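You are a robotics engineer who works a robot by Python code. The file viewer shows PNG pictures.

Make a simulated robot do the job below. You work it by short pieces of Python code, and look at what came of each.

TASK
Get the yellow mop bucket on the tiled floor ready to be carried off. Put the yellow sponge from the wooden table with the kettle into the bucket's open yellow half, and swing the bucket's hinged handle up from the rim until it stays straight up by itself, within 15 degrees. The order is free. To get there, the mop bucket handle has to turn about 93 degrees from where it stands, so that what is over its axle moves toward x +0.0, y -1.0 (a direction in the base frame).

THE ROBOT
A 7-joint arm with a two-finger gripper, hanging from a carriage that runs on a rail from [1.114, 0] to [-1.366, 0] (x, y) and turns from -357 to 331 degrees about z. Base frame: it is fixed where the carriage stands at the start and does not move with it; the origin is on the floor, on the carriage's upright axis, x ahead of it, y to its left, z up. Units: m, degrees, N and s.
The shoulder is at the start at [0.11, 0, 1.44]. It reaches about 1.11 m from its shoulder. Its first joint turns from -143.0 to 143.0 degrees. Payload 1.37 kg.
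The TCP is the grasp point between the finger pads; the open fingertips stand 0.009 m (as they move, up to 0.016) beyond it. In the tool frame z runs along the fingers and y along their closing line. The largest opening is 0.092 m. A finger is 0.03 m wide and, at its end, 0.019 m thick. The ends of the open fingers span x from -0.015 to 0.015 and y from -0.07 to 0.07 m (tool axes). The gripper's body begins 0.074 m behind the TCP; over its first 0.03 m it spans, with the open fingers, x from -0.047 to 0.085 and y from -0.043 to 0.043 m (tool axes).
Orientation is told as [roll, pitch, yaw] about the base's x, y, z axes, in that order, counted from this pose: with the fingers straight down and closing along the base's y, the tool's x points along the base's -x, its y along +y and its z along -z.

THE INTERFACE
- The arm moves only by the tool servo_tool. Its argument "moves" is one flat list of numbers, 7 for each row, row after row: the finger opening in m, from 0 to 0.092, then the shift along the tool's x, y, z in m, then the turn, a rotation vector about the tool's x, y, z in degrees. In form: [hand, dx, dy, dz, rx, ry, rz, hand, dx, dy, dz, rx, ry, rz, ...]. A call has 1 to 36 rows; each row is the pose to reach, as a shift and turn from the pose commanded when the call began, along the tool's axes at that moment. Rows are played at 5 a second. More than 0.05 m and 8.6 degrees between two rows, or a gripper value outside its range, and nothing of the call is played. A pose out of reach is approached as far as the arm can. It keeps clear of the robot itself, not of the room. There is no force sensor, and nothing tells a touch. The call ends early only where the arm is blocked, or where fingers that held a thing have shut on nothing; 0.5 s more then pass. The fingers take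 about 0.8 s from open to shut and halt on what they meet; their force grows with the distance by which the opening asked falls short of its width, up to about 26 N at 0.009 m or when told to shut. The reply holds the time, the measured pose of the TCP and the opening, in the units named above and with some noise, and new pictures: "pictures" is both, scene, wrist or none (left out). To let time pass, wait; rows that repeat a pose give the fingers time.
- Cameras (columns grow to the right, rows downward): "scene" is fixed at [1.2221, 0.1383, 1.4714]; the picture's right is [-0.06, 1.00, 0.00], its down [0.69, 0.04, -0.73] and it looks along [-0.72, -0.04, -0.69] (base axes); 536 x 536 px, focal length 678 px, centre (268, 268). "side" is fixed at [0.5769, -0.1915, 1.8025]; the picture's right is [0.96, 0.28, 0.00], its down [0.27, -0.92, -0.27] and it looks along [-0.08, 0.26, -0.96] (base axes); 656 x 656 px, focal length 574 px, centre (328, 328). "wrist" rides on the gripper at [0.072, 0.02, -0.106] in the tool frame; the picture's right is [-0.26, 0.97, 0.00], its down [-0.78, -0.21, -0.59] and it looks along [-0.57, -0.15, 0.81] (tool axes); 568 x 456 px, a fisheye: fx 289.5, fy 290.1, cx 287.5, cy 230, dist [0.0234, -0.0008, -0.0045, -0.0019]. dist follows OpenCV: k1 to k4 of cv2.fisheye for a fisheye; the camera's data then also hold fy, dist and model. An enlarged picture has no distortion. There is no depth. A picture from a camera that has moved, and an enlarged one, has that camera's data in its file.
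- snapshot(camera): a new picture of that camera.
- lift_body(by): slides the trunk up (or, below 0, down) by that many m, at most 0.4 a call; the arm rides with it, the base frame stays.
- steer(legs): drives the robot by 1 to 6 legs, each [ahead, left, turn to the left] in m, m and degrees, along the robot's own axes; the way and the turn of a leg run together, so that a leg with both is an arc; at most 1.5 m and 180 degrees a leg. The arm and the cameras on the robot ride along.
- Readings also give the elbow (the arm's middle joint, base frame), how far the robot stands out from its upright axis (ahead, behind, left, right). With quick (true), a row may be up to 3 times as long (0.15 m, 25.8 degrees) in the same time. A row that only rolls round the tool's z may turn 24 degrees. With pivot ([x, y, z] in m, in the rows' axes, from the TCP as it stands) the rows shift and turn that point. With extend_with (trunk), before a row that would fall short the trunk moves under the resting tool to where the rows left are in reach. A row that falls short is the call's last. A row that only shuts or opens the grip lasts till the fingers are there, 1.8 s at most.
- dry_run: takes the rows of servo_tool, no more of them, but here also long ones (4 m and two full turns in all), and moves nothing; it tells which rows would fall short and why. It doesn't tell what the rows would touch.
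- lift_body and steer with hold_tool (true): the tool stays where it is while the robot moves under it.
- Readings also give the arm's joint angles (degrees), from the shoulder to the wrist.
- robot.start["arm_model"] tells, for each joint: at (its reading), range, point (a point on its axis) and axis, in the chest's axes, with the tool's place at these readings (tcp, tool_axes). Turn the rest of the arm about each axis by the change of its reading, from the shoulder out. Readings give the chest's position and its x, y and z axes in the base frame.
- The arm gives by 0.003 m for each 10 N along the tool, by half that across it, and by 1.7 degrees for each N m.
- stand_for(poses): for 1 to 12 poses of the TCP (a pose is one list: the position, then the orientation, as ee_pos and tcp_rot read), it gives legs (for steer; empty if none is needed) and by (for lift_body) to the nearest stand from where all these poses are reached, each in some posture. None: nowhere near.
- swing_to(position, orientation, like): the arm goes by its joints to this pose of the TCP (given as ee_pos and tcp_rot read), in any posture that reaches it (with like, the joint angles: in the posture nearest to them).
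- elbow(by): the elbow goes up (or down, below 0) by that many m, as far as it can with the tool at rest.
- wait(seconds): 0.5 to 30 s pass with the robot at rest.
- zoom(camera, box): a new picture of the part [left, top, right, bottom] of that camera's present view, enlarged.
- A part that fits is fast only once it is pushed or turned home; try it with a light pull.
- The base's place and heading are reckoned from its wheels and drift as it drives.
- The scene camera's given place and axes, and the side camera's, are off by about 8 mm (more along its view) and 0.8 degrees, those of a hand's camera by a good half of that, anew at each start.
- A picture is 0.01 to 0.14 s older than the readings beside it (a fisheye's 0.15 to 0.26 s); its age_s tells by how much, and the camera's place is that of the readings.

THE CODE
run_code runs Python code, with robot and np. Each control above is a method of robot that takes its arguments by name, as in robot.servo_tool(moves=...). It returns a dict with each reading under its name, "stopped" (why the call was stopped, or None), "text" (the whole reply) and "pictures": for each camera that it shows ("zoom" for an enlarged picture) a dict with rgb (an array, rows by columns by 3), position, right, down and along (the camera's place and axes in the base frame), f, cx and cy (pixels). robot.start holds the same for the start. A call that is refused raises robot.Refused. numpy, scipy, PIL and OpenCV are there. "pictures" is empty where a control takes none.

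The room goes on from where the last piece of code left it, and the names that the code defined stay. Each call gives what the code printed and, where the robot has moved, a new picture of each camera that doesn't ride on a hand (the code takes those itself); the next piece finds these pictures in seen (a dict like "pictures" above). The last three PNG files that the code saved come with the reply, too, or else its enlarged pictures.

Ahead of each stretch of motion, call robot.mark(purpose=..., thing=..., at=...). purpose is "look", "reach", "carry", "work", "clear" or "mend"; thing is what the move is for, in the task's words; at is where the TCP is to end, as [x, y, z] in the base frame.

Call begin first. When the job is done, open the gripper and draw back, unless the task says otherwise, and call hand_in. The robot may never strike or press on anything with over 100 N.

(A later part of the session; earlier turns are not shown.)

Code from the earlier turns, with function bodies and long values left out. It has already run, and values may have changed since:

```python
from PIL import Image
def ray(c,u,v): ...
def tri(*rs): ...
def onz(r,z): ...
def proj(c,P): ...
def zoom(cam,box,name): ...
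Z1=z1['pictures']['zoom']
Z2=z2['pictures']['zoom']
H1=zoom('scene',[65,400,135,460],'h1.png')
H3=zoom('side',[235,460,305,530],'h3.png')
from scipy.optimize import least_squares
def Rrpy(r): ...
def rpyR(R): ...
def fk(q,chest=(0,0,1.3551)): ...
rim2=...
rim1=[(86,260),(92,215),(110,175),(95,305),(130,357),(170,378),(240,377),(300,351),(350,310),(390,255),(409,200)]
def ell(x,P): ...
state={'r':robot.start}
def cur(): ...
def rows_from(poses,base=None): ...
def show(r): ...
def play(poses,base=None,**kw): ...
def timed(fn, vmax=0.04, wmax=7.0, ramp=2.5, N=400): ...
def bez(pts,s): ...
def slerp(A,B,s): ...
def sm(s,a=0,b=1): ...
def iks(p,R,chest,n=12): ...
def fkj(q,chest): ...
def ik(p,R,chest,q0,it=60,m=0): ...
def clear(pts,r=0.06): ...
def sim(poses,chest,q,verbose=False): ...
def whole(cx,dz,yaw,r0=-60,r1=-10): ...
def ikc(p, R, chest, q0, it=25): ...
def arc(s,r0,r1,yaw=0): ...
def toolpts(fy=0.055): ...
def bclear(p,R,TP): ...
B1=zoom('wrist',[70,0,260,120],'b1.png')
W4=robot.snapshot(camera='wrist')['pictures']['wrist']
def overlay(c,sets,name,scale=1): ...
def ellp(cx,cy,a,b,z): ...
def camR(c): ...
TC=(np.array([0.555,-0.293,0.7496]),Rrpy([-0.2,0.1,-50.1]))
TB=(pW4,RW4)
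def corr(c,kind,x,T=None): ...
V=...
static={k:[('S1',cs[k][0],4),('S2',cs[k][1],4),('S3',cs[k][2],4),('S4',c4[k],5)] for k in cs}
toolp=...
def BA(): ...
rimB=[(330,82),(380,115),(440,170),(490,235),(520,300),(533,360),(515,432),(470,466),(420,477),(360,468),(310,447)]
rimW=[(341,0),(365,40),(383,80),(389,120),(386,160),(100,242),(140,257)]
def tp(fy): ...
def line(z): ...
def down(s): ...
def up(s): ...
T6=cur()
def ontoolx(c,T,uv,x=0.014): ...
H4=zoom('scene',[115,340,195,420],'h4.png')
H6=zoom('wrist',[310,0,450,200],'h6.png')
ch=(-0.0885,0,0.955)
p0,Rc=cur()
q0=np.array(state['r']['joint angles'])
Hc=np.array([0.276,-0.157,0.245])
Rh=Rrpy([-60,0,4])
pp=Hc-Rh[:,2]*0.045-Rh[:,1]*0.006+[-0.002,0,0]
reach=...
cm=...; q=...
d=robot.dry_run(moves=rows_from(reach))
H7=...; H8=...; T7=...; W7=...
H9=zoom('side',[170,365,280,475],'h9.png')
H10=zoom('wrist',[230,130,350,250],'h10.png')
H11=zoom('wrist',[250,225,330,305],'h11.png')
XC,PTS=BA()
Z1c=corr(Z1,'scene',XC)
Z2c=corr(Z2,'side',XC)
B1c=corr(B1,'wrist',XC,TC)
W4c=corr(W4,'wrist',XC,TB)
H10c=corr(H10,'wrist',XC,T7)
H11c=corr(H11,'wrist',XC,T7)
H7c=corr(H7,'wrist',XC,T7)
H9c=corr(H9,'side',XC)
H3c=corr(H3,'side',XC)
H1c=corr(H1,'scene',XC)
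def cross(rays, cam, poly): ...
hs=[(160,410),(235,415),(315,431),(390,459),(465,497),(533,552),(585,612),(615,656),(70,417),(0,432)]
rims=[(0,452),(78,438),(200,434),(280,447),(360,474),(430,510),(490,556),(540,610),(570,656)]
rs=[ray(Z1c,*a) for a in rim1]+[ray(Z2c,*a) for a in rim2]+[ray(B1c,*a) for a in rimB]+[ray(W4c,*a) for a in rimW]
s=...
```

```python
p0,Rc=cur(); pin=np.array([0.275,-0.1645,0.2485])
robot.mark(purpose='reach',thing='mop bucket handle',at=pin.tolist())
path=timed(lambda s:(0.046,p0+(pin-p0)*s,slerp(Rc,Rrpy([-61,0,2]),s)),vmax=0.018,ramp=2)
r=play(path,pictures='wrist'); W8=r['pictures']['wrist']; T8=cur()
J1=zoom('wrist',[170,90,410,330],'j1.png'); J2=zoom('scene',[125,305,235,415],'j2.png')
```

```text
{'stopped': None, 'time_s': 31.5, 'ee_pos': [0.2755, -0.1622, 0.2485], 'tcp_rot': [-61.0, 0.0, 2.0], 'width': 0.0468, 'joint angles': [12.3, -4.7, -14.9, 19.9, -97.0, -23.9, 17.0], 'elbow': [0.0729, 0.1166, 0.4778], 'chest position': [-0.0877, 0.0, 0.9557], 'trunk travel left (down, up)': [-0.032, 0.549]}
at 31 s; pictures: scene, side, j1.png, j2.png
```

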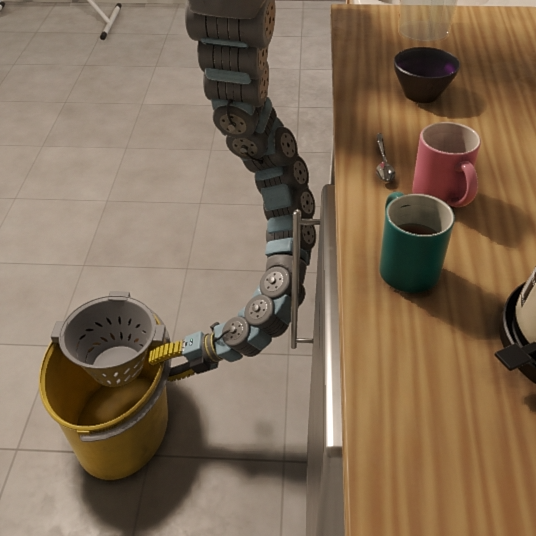

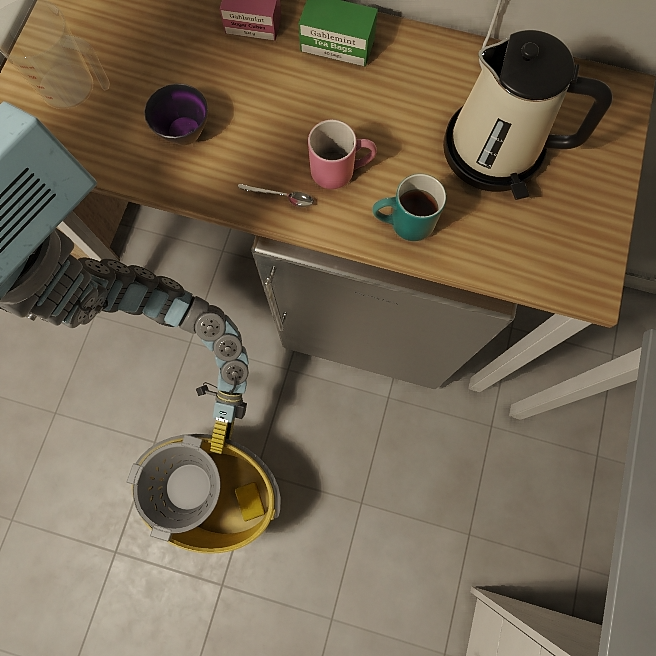

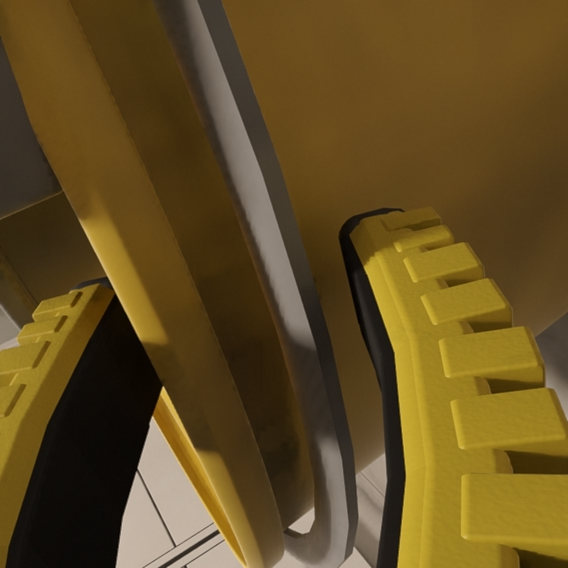

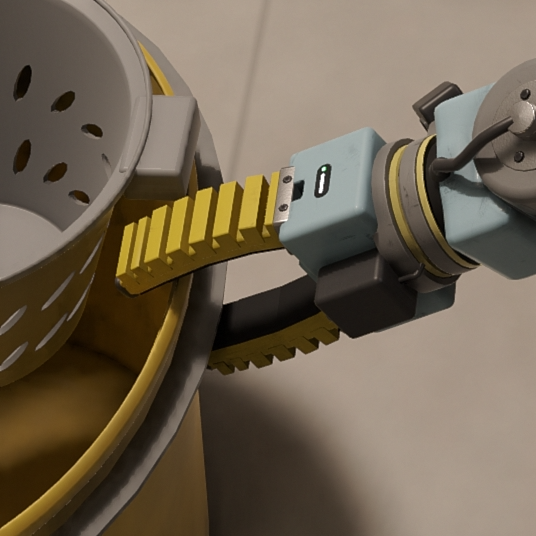

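```python
J1c=corr(J1,'wrist',XC,T8)
print('edge now',[onz(ray(J1c,*a),0.2364) for a in [(222,0),(275,150),(322,310)]])
print('lip now',[onz(ray(J1c,*a),0.2554) for a in [(70,0),(150,180),(220,350)]])
print('tip',np.array([ontoolx(J1c,T8,a) for a in [(339,235),(345,222),(355,214),(385,208),(400,209)]]))
HG=np.array([-0.300,0.247])
def finger(w):
    a=np.radians(-1.2-3*146*(0.0468-w)); u=np.array([np.sin(a),np.cos(a)]); n=np.array([np.cos(a),-np.sin(a)]); b=np.array([w/2+0.0008,0])
    return b,u,np.array([b+u*t+n*k for t,k in [(-0.03,0),(-0.02,0),(-0.01,0),(0,0),(0.007,0),(0.011,0.001),(0.014,0.004),(0.015,0.008),(0.013,0.014),(0.008,0.019),(0,0.02),(-0.01,0.02)]])
def swing(th,roll,w,zc,lim=True):
    t=np.radians(th); E=HG+0.151*np.array([np.cos(t),np.sin(t)])+0.003*np.array([np.sin(t),-np.cos(t)])
    Ei=HG+0.139*np.array([np.cos(t),np.sin(t)])+0.004*np.array([np.sin(t),-np.cos(t)])
    f=np.radians(roll); M=np.array([[np.cos(f),np.sin(f)],[np.sin(f),-np.cos(f)]]); b,u,poly=finger(w)
    n=np.array([u[1],-u[0]]); extra=max(0,(Ei-E)@(M@n))
    while True:
        tcp=E-M@(b+u*zc-n*extra); P=tcp+poly@M.T
        d=np.linalg.norm(np.maximum(0,np.maximum(np.array([-0.175,0.245])-P,P-np.array([-0.161,0.2675]))),axis=1).min()
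        if d>=0.0015 or not lim: break
        zc+=0.0002
    return tcp,zc
for th in (-3.2,0,3,6,9,12,15,18,22): print(th,swing(th,-62,0.0468,-0.012))
```

```text
edge now [array([ 0.2152, -0.1531,  0.2364]), array([ 0.2369, -0.1483,  0.2364]), array([ 0.268 , -0.1458,  0.2364])]
lip now [array([ 0.2097, -0.161 ,  0.2554]), array([ 0.2359, -0.1562,  0.2554]), array([ 0.2713, -0.1548,  0.2554])]
tip [[0.014  0.0247 0.0056]
 [0.014  0.0264 0.0106]
 [0.014  0.0287 0.0131]
 [0.014  0.0349 0.0125]
 [0.014  0.0377 0.0104]]
-3.2 (array([-0.1715,  0.2515]), -0.012)
0 (array([-0.1711,  0.26  ]), -0.012)
3 (array([-0.1615,  0.2727]), -0.0011999999999999953)
6 (array([-0.1602,  0.2815]), 0.0008000000000000047)
9 (array([-0.1601,  0.2898]), 0.0018000000000000052)
12 (array([-0.16  ,  0.2984]), 0.003400000000000006)
15 (array([-0.1653,  0.3043]), -0.0005999999999999953)
18 (array([-0.1722,  0.3095]), -0.005999999999999993)
22 (array([-0.1809,  0.3167]), -0.012)
at 31 s; pictures: none, as the robot has not moved
```

```python
J3=zoom('side',[180,390,270,480],'j3.png'); J3c=corr(J3,'side',XC); J2c=corr(J2,'scene',XC)
for k in ('led','s1','s2'): print(k,proj(J3c,T8[0]+T8[1]@PTS[k]),proj(J2c,T8[0]+T8[1]@PTS[k]))
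print('H9 tip',proj(H9c,[T7[0]+T7[1]@[-0.012,0.028,0.014],T7[0]+T7[1]@[-0.012,-0.028,0.014]]))
print('J3 tip',proj(J3c,[T8[0]+T8[1]@[-0.012,0.028,0.014],T8[0]+T8[1]@[-0.012,-0.028,0.014]]))
xs=np.linspace(0.19,0.40,22)
edge=np.stack([xs,-0.300+0.151*np.sqrt(1-((xs-0.274)/0.207)**2),0*xs+0.2364],1); lip=np.stack([xs,-0.2995+0.139*np.sqrt(1-((xs-0.274)/0.1875)**2),0*xs+0.2554],1)
overlay(J1c,[(edge,(255,0,0)),(lip,(0,255,0))],'o1.png'); overlay(H7c,[(edge,(255,0,0)),(lip,(0,255,0))],'o2.png')
```

```text
led [[297.2131 159.7466]] [[326.2456 169.7484]]
s1 [[283.6694 209.9619]] [[290.4184 180.1285]]
s2 [[328.9458 219.6685]] [[287.6151 208.2348]]
H9 tip [[356.5822 374.4719]
 [322.1864 427.6896]]
J3 tip [[348.8184 390.3283]
 [304.4506 455.6316]]
at 31 s; pictures: j3.png, o1.png, o2.png
```

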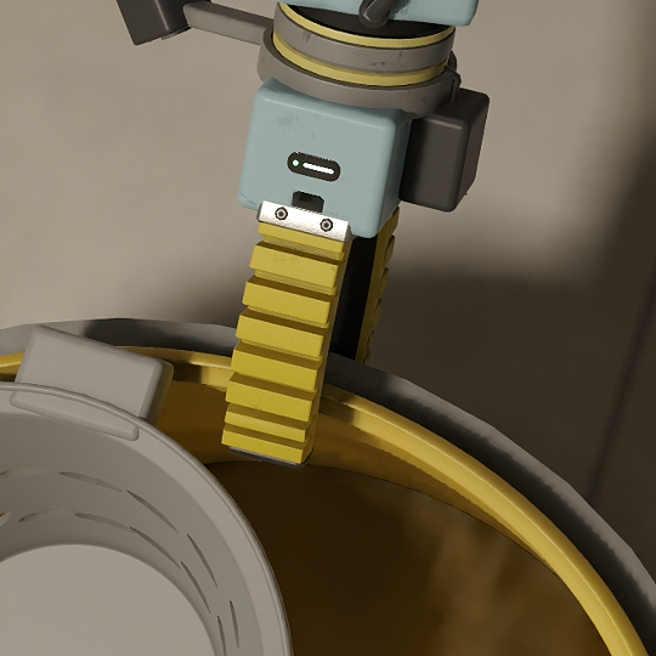

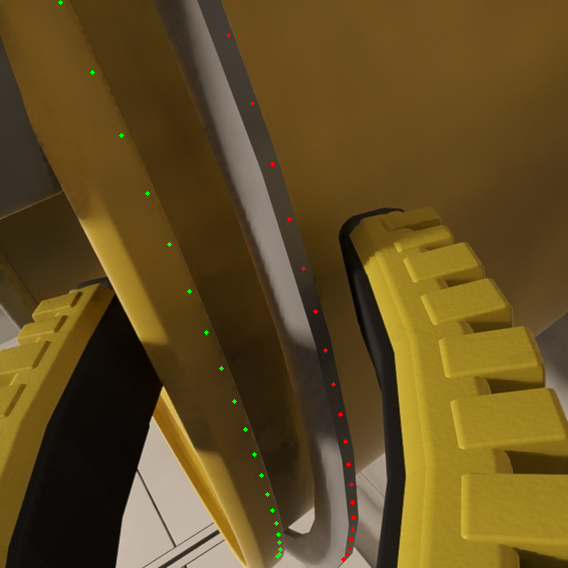

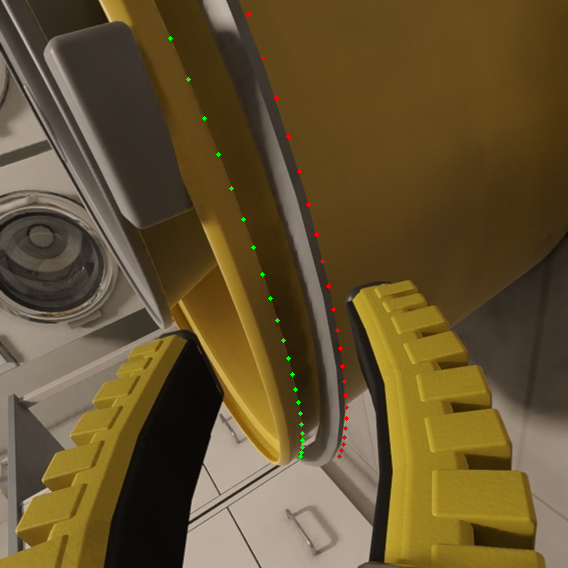

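```python
base=(np.array([0.275,-0.1637,0.2485]),Rrpy([-61,0,2]))
robot.mark(purpose='work',thing='mop bucket handle',at=[0.275,-0.305,0.386])
path=[(0.046,np.array([0.275,y,z]),Rrpy([-61,0,yw])) for y,z,yw in [(-0.163,0.254,1.6),(-0.162,0.263,1.0),(-0.161,0.273,0.4),(-0.1607,0.283,0),(-0.1607,0.293,0),(-0.1625,0.303,0)]]
for th,roll,w,zc in [(18,-60,0.042,-0.001),(22.5,-58,0.035,-0.007),(27.5,-55,0.027,-0.011),(31,-53,0.020,-0.012)]:
    t,z=swing(th,roll,w,zc); path.append((w,np.array([0.275,*t]),Rrpy([roll,0,0]))); print(th,t,z)
d=robot.dry_run(moves=rows_from(path,base)); print(d['text'])
if d['text'].startswith('every'):
    r=play(path,base,pictures='wrist'); W9=r['pictures']['wrist']; T9=(path[-1][1],path[-1][2]); Image.fromarray(W9['rgb']).save('w9.png')
    K1=zoom('scene',[20,270,230,480],'k1.png'); K2z=zoom('side',[120,390,300,570],'k2.png')
```

```text
18 [-0.1673  0.3092] -0.001
22.5 [-0.1752  0.3142] -0.007
27.5 [-0.1822  0.3198] -0.011
31 [-0.1855  0.3237] -0.012
every row is in reach
{'stopped': None, 'time_s': 33.8, 'ee_pos': [0.2748, -0.184, 0.323], 'tcp_rot': [-52.7, -0.3, -0.1], 'width': 0.0212, 'joint angles': [14.4, -6.7, -22.6, 26.9, -94.1, -21.4, -10.6], 'elbow': [0.0905, 0.1426, 0.5256], 'chest position': [-0.0886, -0.0013, 0.9556], 'trunk travel left (down, up)': [-0.032, 0.549]}
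at 34 s; pictures: scene, side, w9.png, k1.png, k2.png
```

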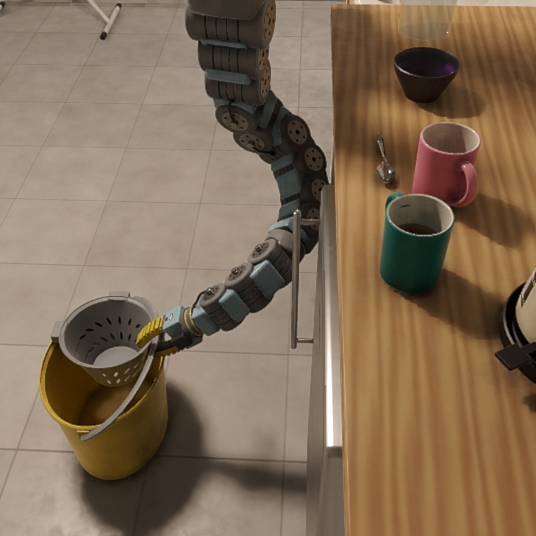

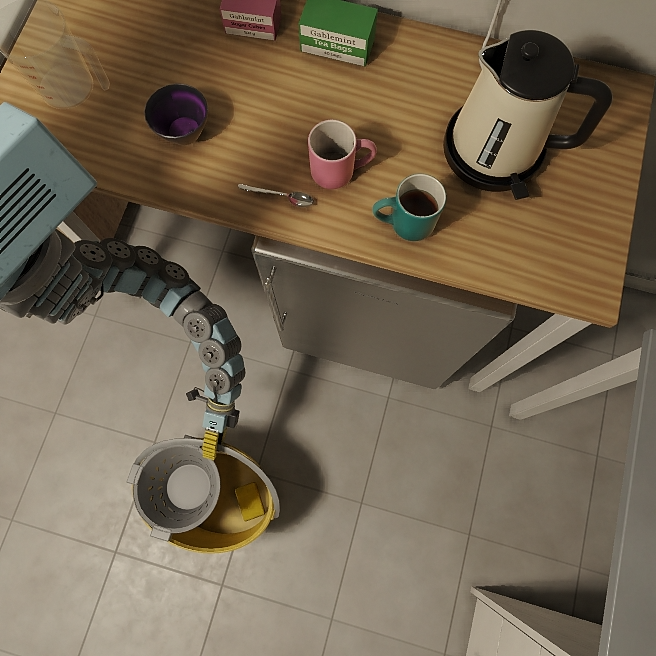

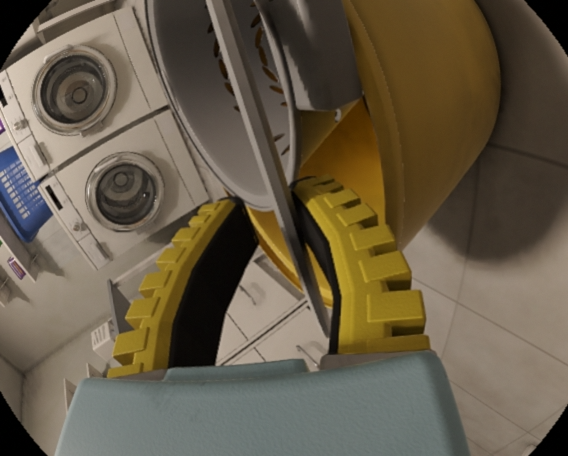

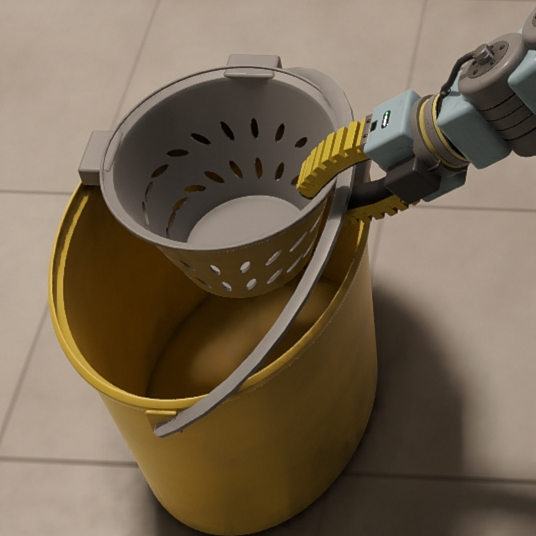

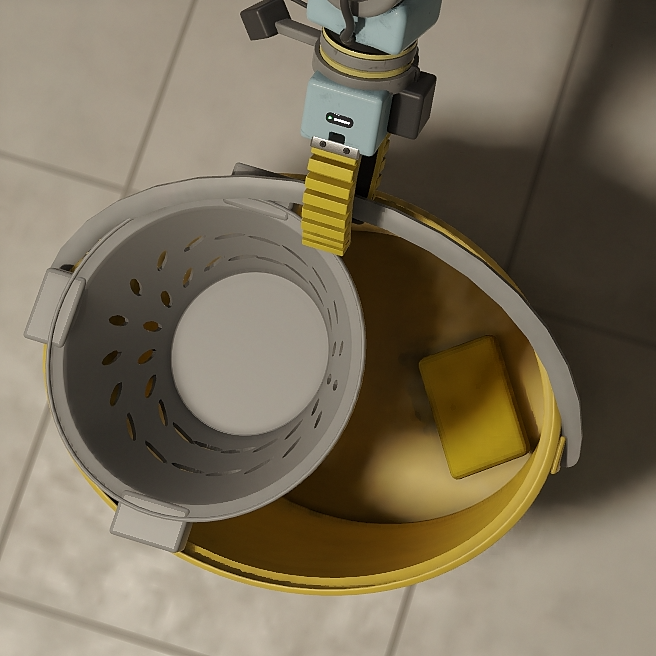

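```python
K3=zoom('side',[120,440,170,490],'k3.png'); K4=zoom('scene',[100,280,165,330],'k4.png')
def swingpose(th):
    s=(th-31)/59; roll=-53+s*38; w=0.020-0.006*sm(s,0,0.2)
    t,z=swing(th,roll,w,-0.013,False); return (w,np.array([0.275,*t]),Rrpy([roll,0,0]))
full=[swingpose(th) for th in np.linspace(35,90,10)]
q=np.array(state['r']['joint angles'])
for h,p,R in full+[(0.04,full[-1][1]-full[-1][2][:,2]*0.05,full[-1][2])]:
    q,e=ikc(p,R,ch,q,it=3); print(round(h,3),p,rpyR(R).round(0),q.round(0),round(e,4),clear(fkj(q,ch)[2]))
print(robot.dry_run(moves=rows_from(full,T9))['text'])
```

```text
0.018 [ 0.275  -0.1914  0.3306] [-50.   0.   0.] [ 14.  -7. -23.  28. -91. -21. -17.] 0.0 (0.086, 'fh')
0.014 [ 0.275  -0.1995  0.3404] [-46.   0.   0.] [ 14.  -7. -24.  30. -85. -22. -26.] 0.0001 (0.096, 'fh')
0.014 [ 0.275  -0.2098  0.3507] [-43.   0.   0.] [ 15.  -6. -24.  31. -79. -23. -35.] 0.0001 (0.106, 'fh')
0.014 [ 0.275  -0.2214  0.3599] [-39.   0.   0.] [ 16.  -6. -24.  32. -73. -24. -43.] 0.0001 (0.114, 'table')
0.014 [ 0.275  -0.2339  0.3678] [-35.   0.   0.] [ 19.  -5. -24.  33. -69. -26. -51.] 0.0 (0.116, 'table')
0.014 [ 0.275  -0.2472  0.3743] [-31.   0.   0.] [ 23.  -4. -23.  34. -65. -28. -58.] 0.0 (0.118, 'table')
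0.014 [ 0.275  -0.2611  0.3794] [-27.   0.   0.] [ 28.  -3. -23.  34. -63. -29. -65.] 0.0 (0.12, 'table')
0.014 [ 0.275  -0.2755  0.3829] [-23.   0.   0.] [ 33.  -2. -24.  34. -61. -31. -71.] 0.0 (0.119, 'fh')
0.014 [ 0.275  -0.2903  0.3849] [-19.   0.   0.] [ 39.  -1. -24.  34. -60. -32. -76.] 0.0 (0.12, 'fh')
0.014 [ 0.275  -0.3051  0.3853] [-15.   0.   0.] [ 45.  -0. -25.  33. -60. -33. -80.] 0.0001 (0.125, 'fh')
0.04 [ 0.275  -0.2922  0.4336] [-15.   0.   0.] [ 37.   1. -27.  35. -70. -35. -84.] 0.0002 (0.107, 'fh')
every row is in reach
at 34 s; pictures: scene, side, k3.png, k4.png
```

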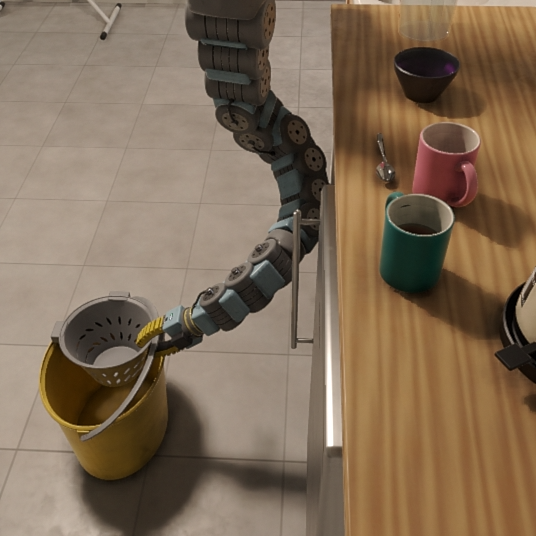

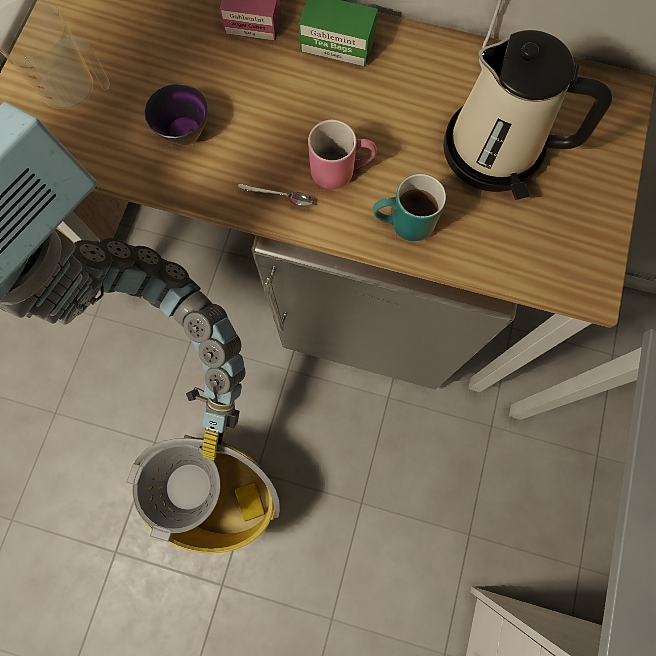

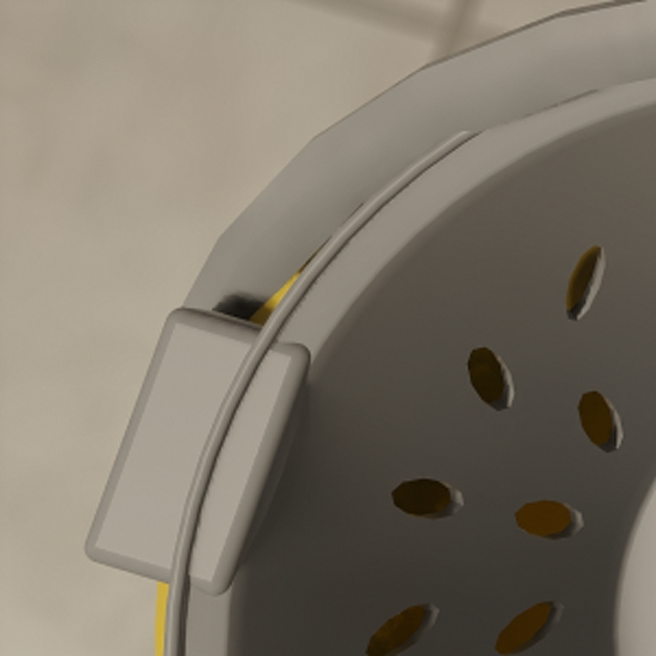

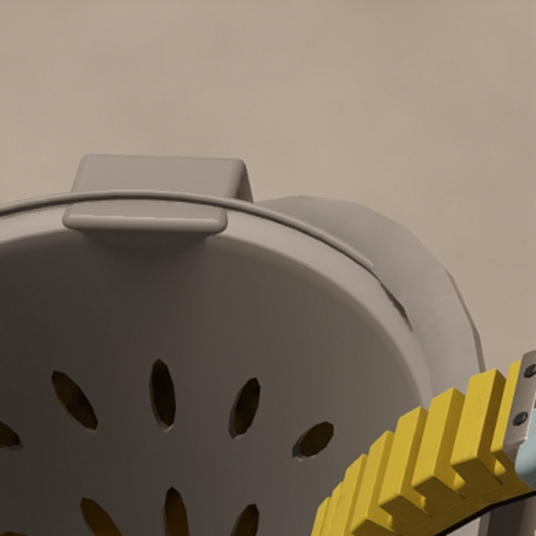

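```python
robot.mark(purpose='work',thing='mop bucket handle',at=[0.275,-0.306,0.385])
path=[swingpose(th) for th in (35,41,48,55,62,69,76,82,87,90.5)]
r=play(path,T9,pictures='wrist'); W10=r['pictures']['wrist']; T10=(path[-1][1],path[-1][2]); Image.fromarray(W10['rgb']).save('w10.png')
K5=zoom('scene',[10,260,230,480],'k5.png'); K6=zoom('side',[120,410,300,570],'k6.png')
```

```text
{'stopped': None, 'time_s': 36.3, 'ee_pos': [0.2751, -0.3063, 0.3849], 'tcp_rot': [-14.9, 0.0, 0.0], 'width': 0.0161, 'joint angles': [46.0, -0.2, -25.5, 32.7, -60.7, -33.0, -80.4], 'elbow': [0.2342, -0.0188, 0.5959], 'chest position': [-0.0887, -0.0014, 0.956], 'trunk travel left (down, up)': [-0.032, 0.549]}
at 36 s; pictures: scene, side, w10.png, k5.png, k6.png
```

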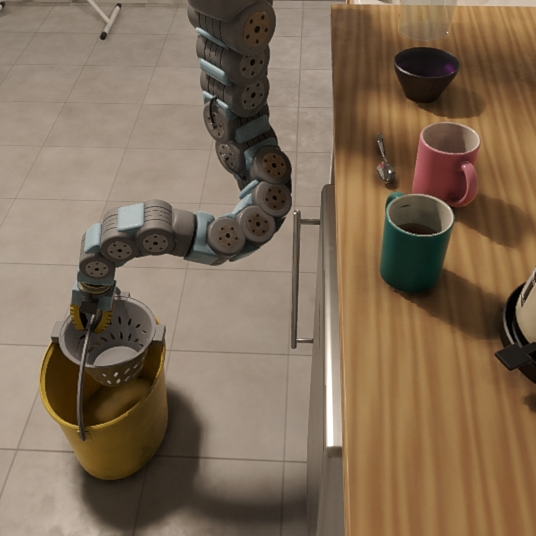

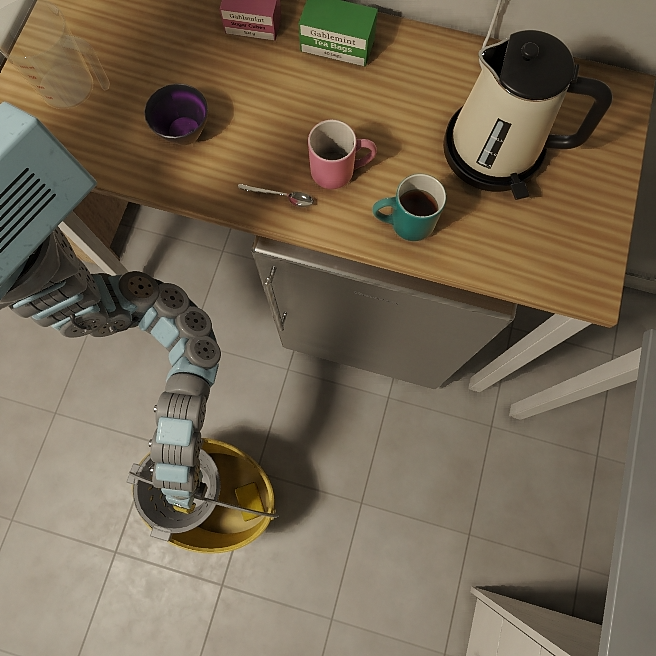

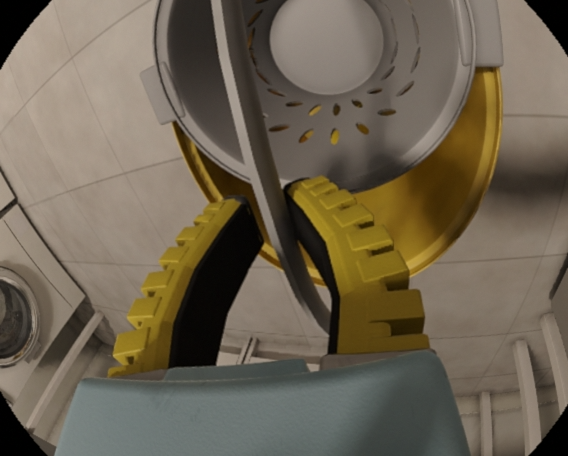

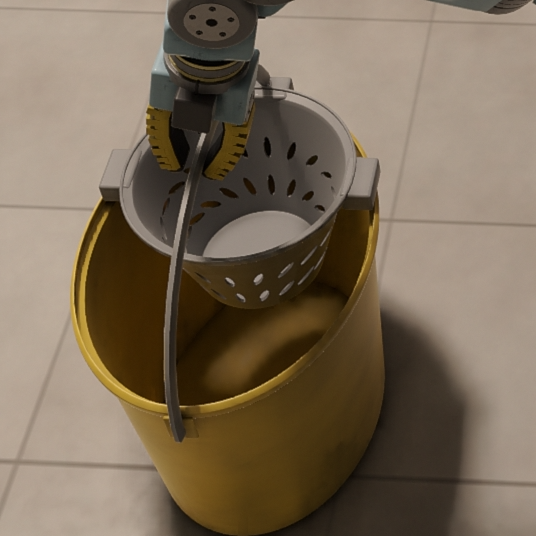

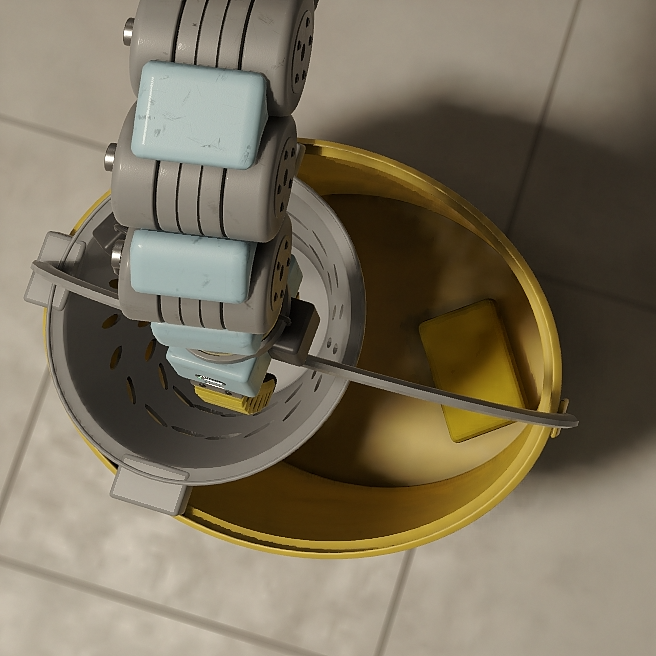

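```python
def hcurve(th):
    t=np.linspace(0,np.pi,400); a=np.radians(th); rr=0.144*np.sin(t)
    return np.stack([0.274+0.2*np.cos(t),-0.2997+rr*np.cos(a),0.247+rr*np.sin(a)],1)
def hang(c,px):
    ths=np.arange(50,130,0.25); e=[np.mean([np.linalg.norm(proj(c,hcurve(t))-p,axis=1).min()**2 for p in px]) for t in ths]; return ths[np.argmin(e)],np.sqrt(min(e))
a1=hang(corr(K5,'scene',XC),[(188,200),(176,270),(170,340),(171,390)]); a2=hang(corr(K6,'side',XC),[(320,362),(400,389),(480,408)]); print(a1,a2)
if abs(a1[0]-90)<4 and abs(a2[0]-90)<4:
    robot.mark(purpose='clear',thing='mop bucket handle',at=[0.275,-0.30,0.55])
    r=play([(0.055,T10[0],T10[1])],T10,pictures='wrist'); Image.fromarray(r['pictures']['wrist']['rgb']).save('w11.png')
    K7=zoom('scene',[10,260,230,480],'k7.png')
```

```text
(np.float64(90.25), np.float64(1.098210128558704)) (np.float64(90.5), np.float64(2.245991386579628))
{'stopped': None, 'time_s': 37.1, 'ee_pos': [0.2751, -0.3064, 0.3849], 'tcp_rot': [-14.4, 0.0, 0.1], 'width': 0.0559, 'joint angles': [46.3, -0.1, -25.5, 32.6, -60.6, -33.2, -80.6], 'elbow': [0.2384, -0.0208, 0.5968], 'chest position': [-0.0887, -0.0014, 0.956], 'trunk travel left (down, up)': [-0.032, 0.549]}
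at 37 s; pictures: scene, side, w11.png, k7.png
```

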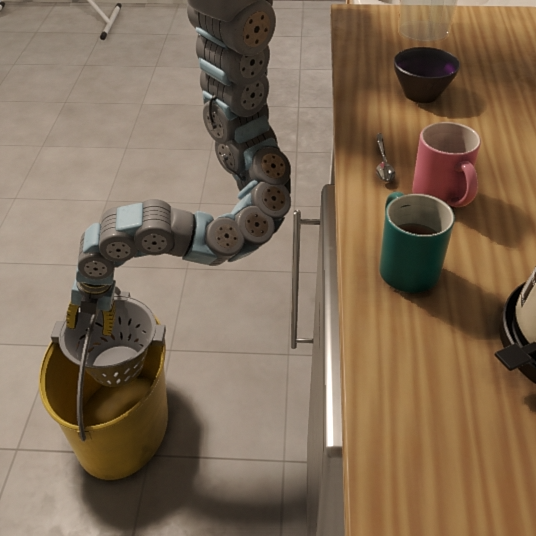

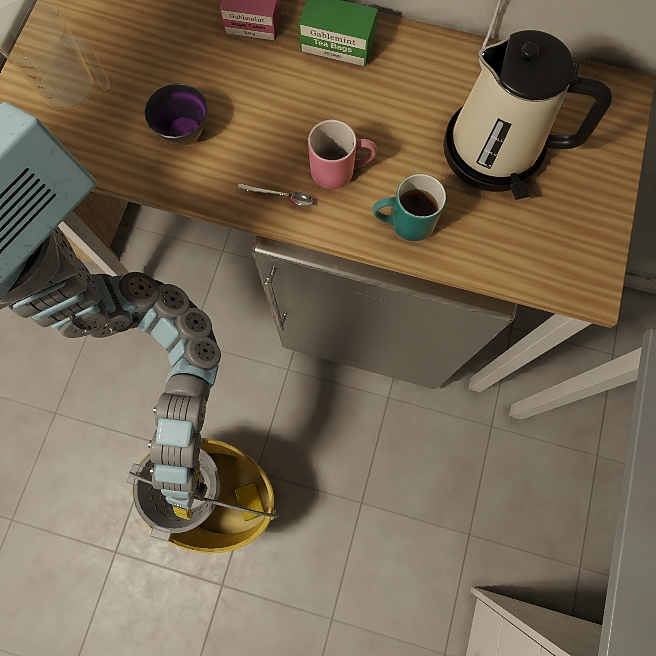

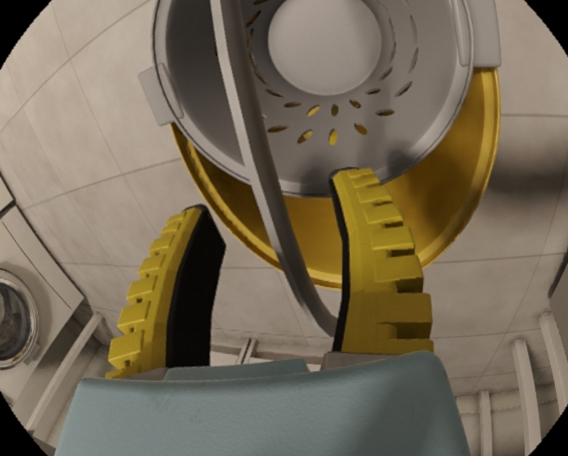

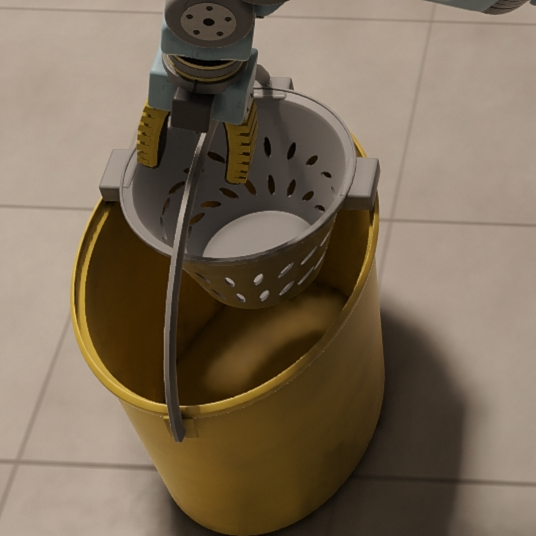

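```python
p0,Rc=T10; pe=np.array([0.305,-0.285,0.53]); Re=Rrpy([-25,-10,0])
path=timed(lambda s:(0.056+0.036*min(1,s*2+0.1),bez([p0,p0+[0,0.012,0.08],pe],s),slerp(Rc,Re,sm(s,0.15,1))),vmax=0.035,ramp=2)
d=robot.dry_run(moves=rows_from(path,T10)); print(d['text']); sres=sim(path,ch,np.array(state['r']['joint angles'])); print(sres)
if d['text'].startswith('every') and sres[2][0]>0.04:
    robot.mark(purpose='clear',thing='mop bucket handle',at=pe.tolist()); r=play(path,T10)
else:
    robot.mark(purpose='clear',thing='mop bucket handle',at=[0.275,-0.306,0.565]); r=robot.lift_body(by=0.18); state['r']=r; show(r)
W12=robot.snapshot(camera='wrist')['pictures']['wrist']; Image.fromarray(W12['rgb']).save('w12.png')
K8=zoom('scene',[10,260,230,480],'k8.png'); K9=zoom('side',[120,410,300,570],'k9.png')
```

```text
would fall short: row 4, 5, 6 (row 4: joint 3, 4 at its end (1 is at the shoulder); short by 0.025 m and 4.0 degrees; the last pose is in reach with the trunk moved by 0.1 m; with extend_with the robot looks for a place from which the rows are in reach)
(array([ 26.5341,   5.4779, -36.    ,  37.    , -92.3647, -29.8953,
       -84.3043]), np.float64(0.0256), (0.05, 'fh'), 17)
{'stopped': None, 'time_s': 39.9, 'ee_pos': [0.2734, -0.3067, 0.5661], 'tcp_rot': [-14.4, 0.0, 0.1], 'width': 0.0559, 'joint angles': [46.5, -0.2, -25.6, 32.6, -60.8, -33.1, -80.7], 'elbow': [0.2354, -0.0222, 0.7777], 'chest position': [-0.0882, 0.0001, 1.1347], 'trunk travel left (down, up)': [-0.212, 0.369]}
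at 40 s; pictures: scene, side, w12.png, k8.png, k9.png
```

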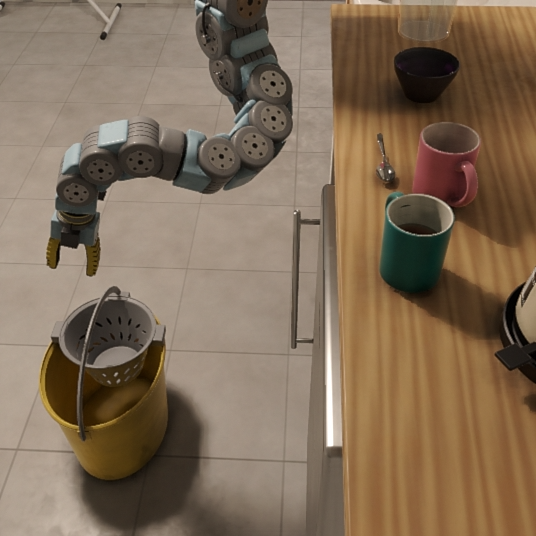

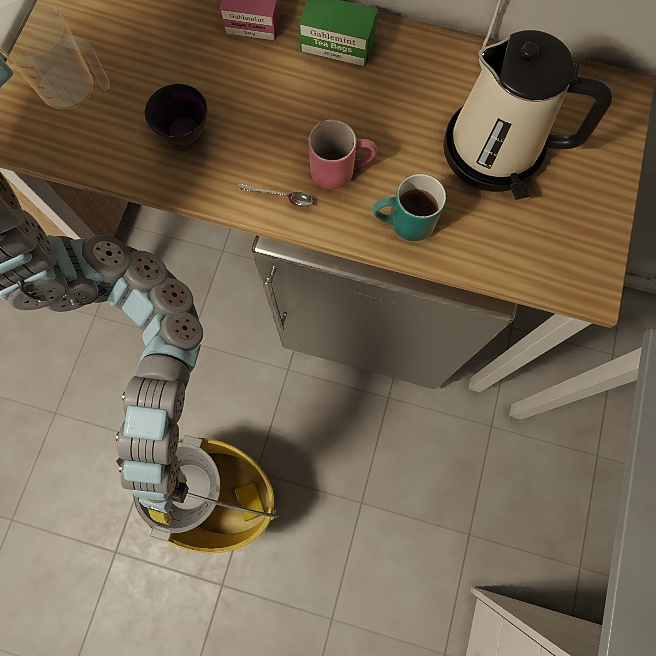

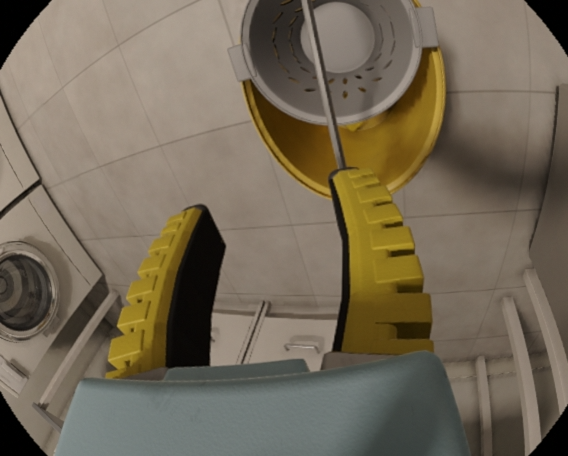

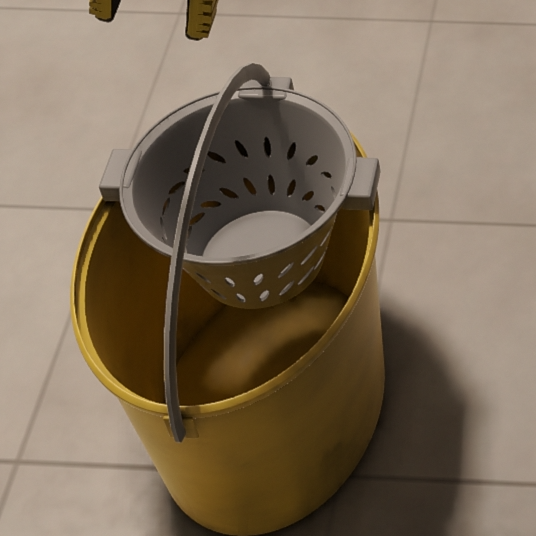

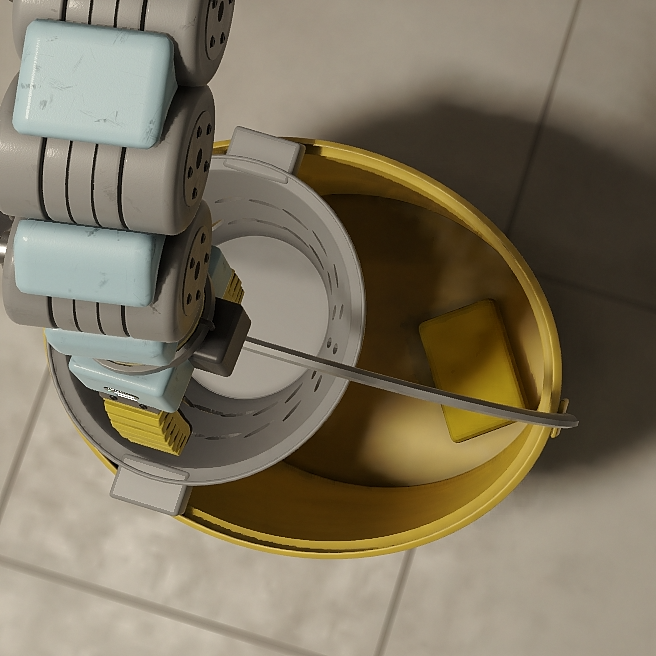

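Request:
hand_in()

```text
Handed in.
```

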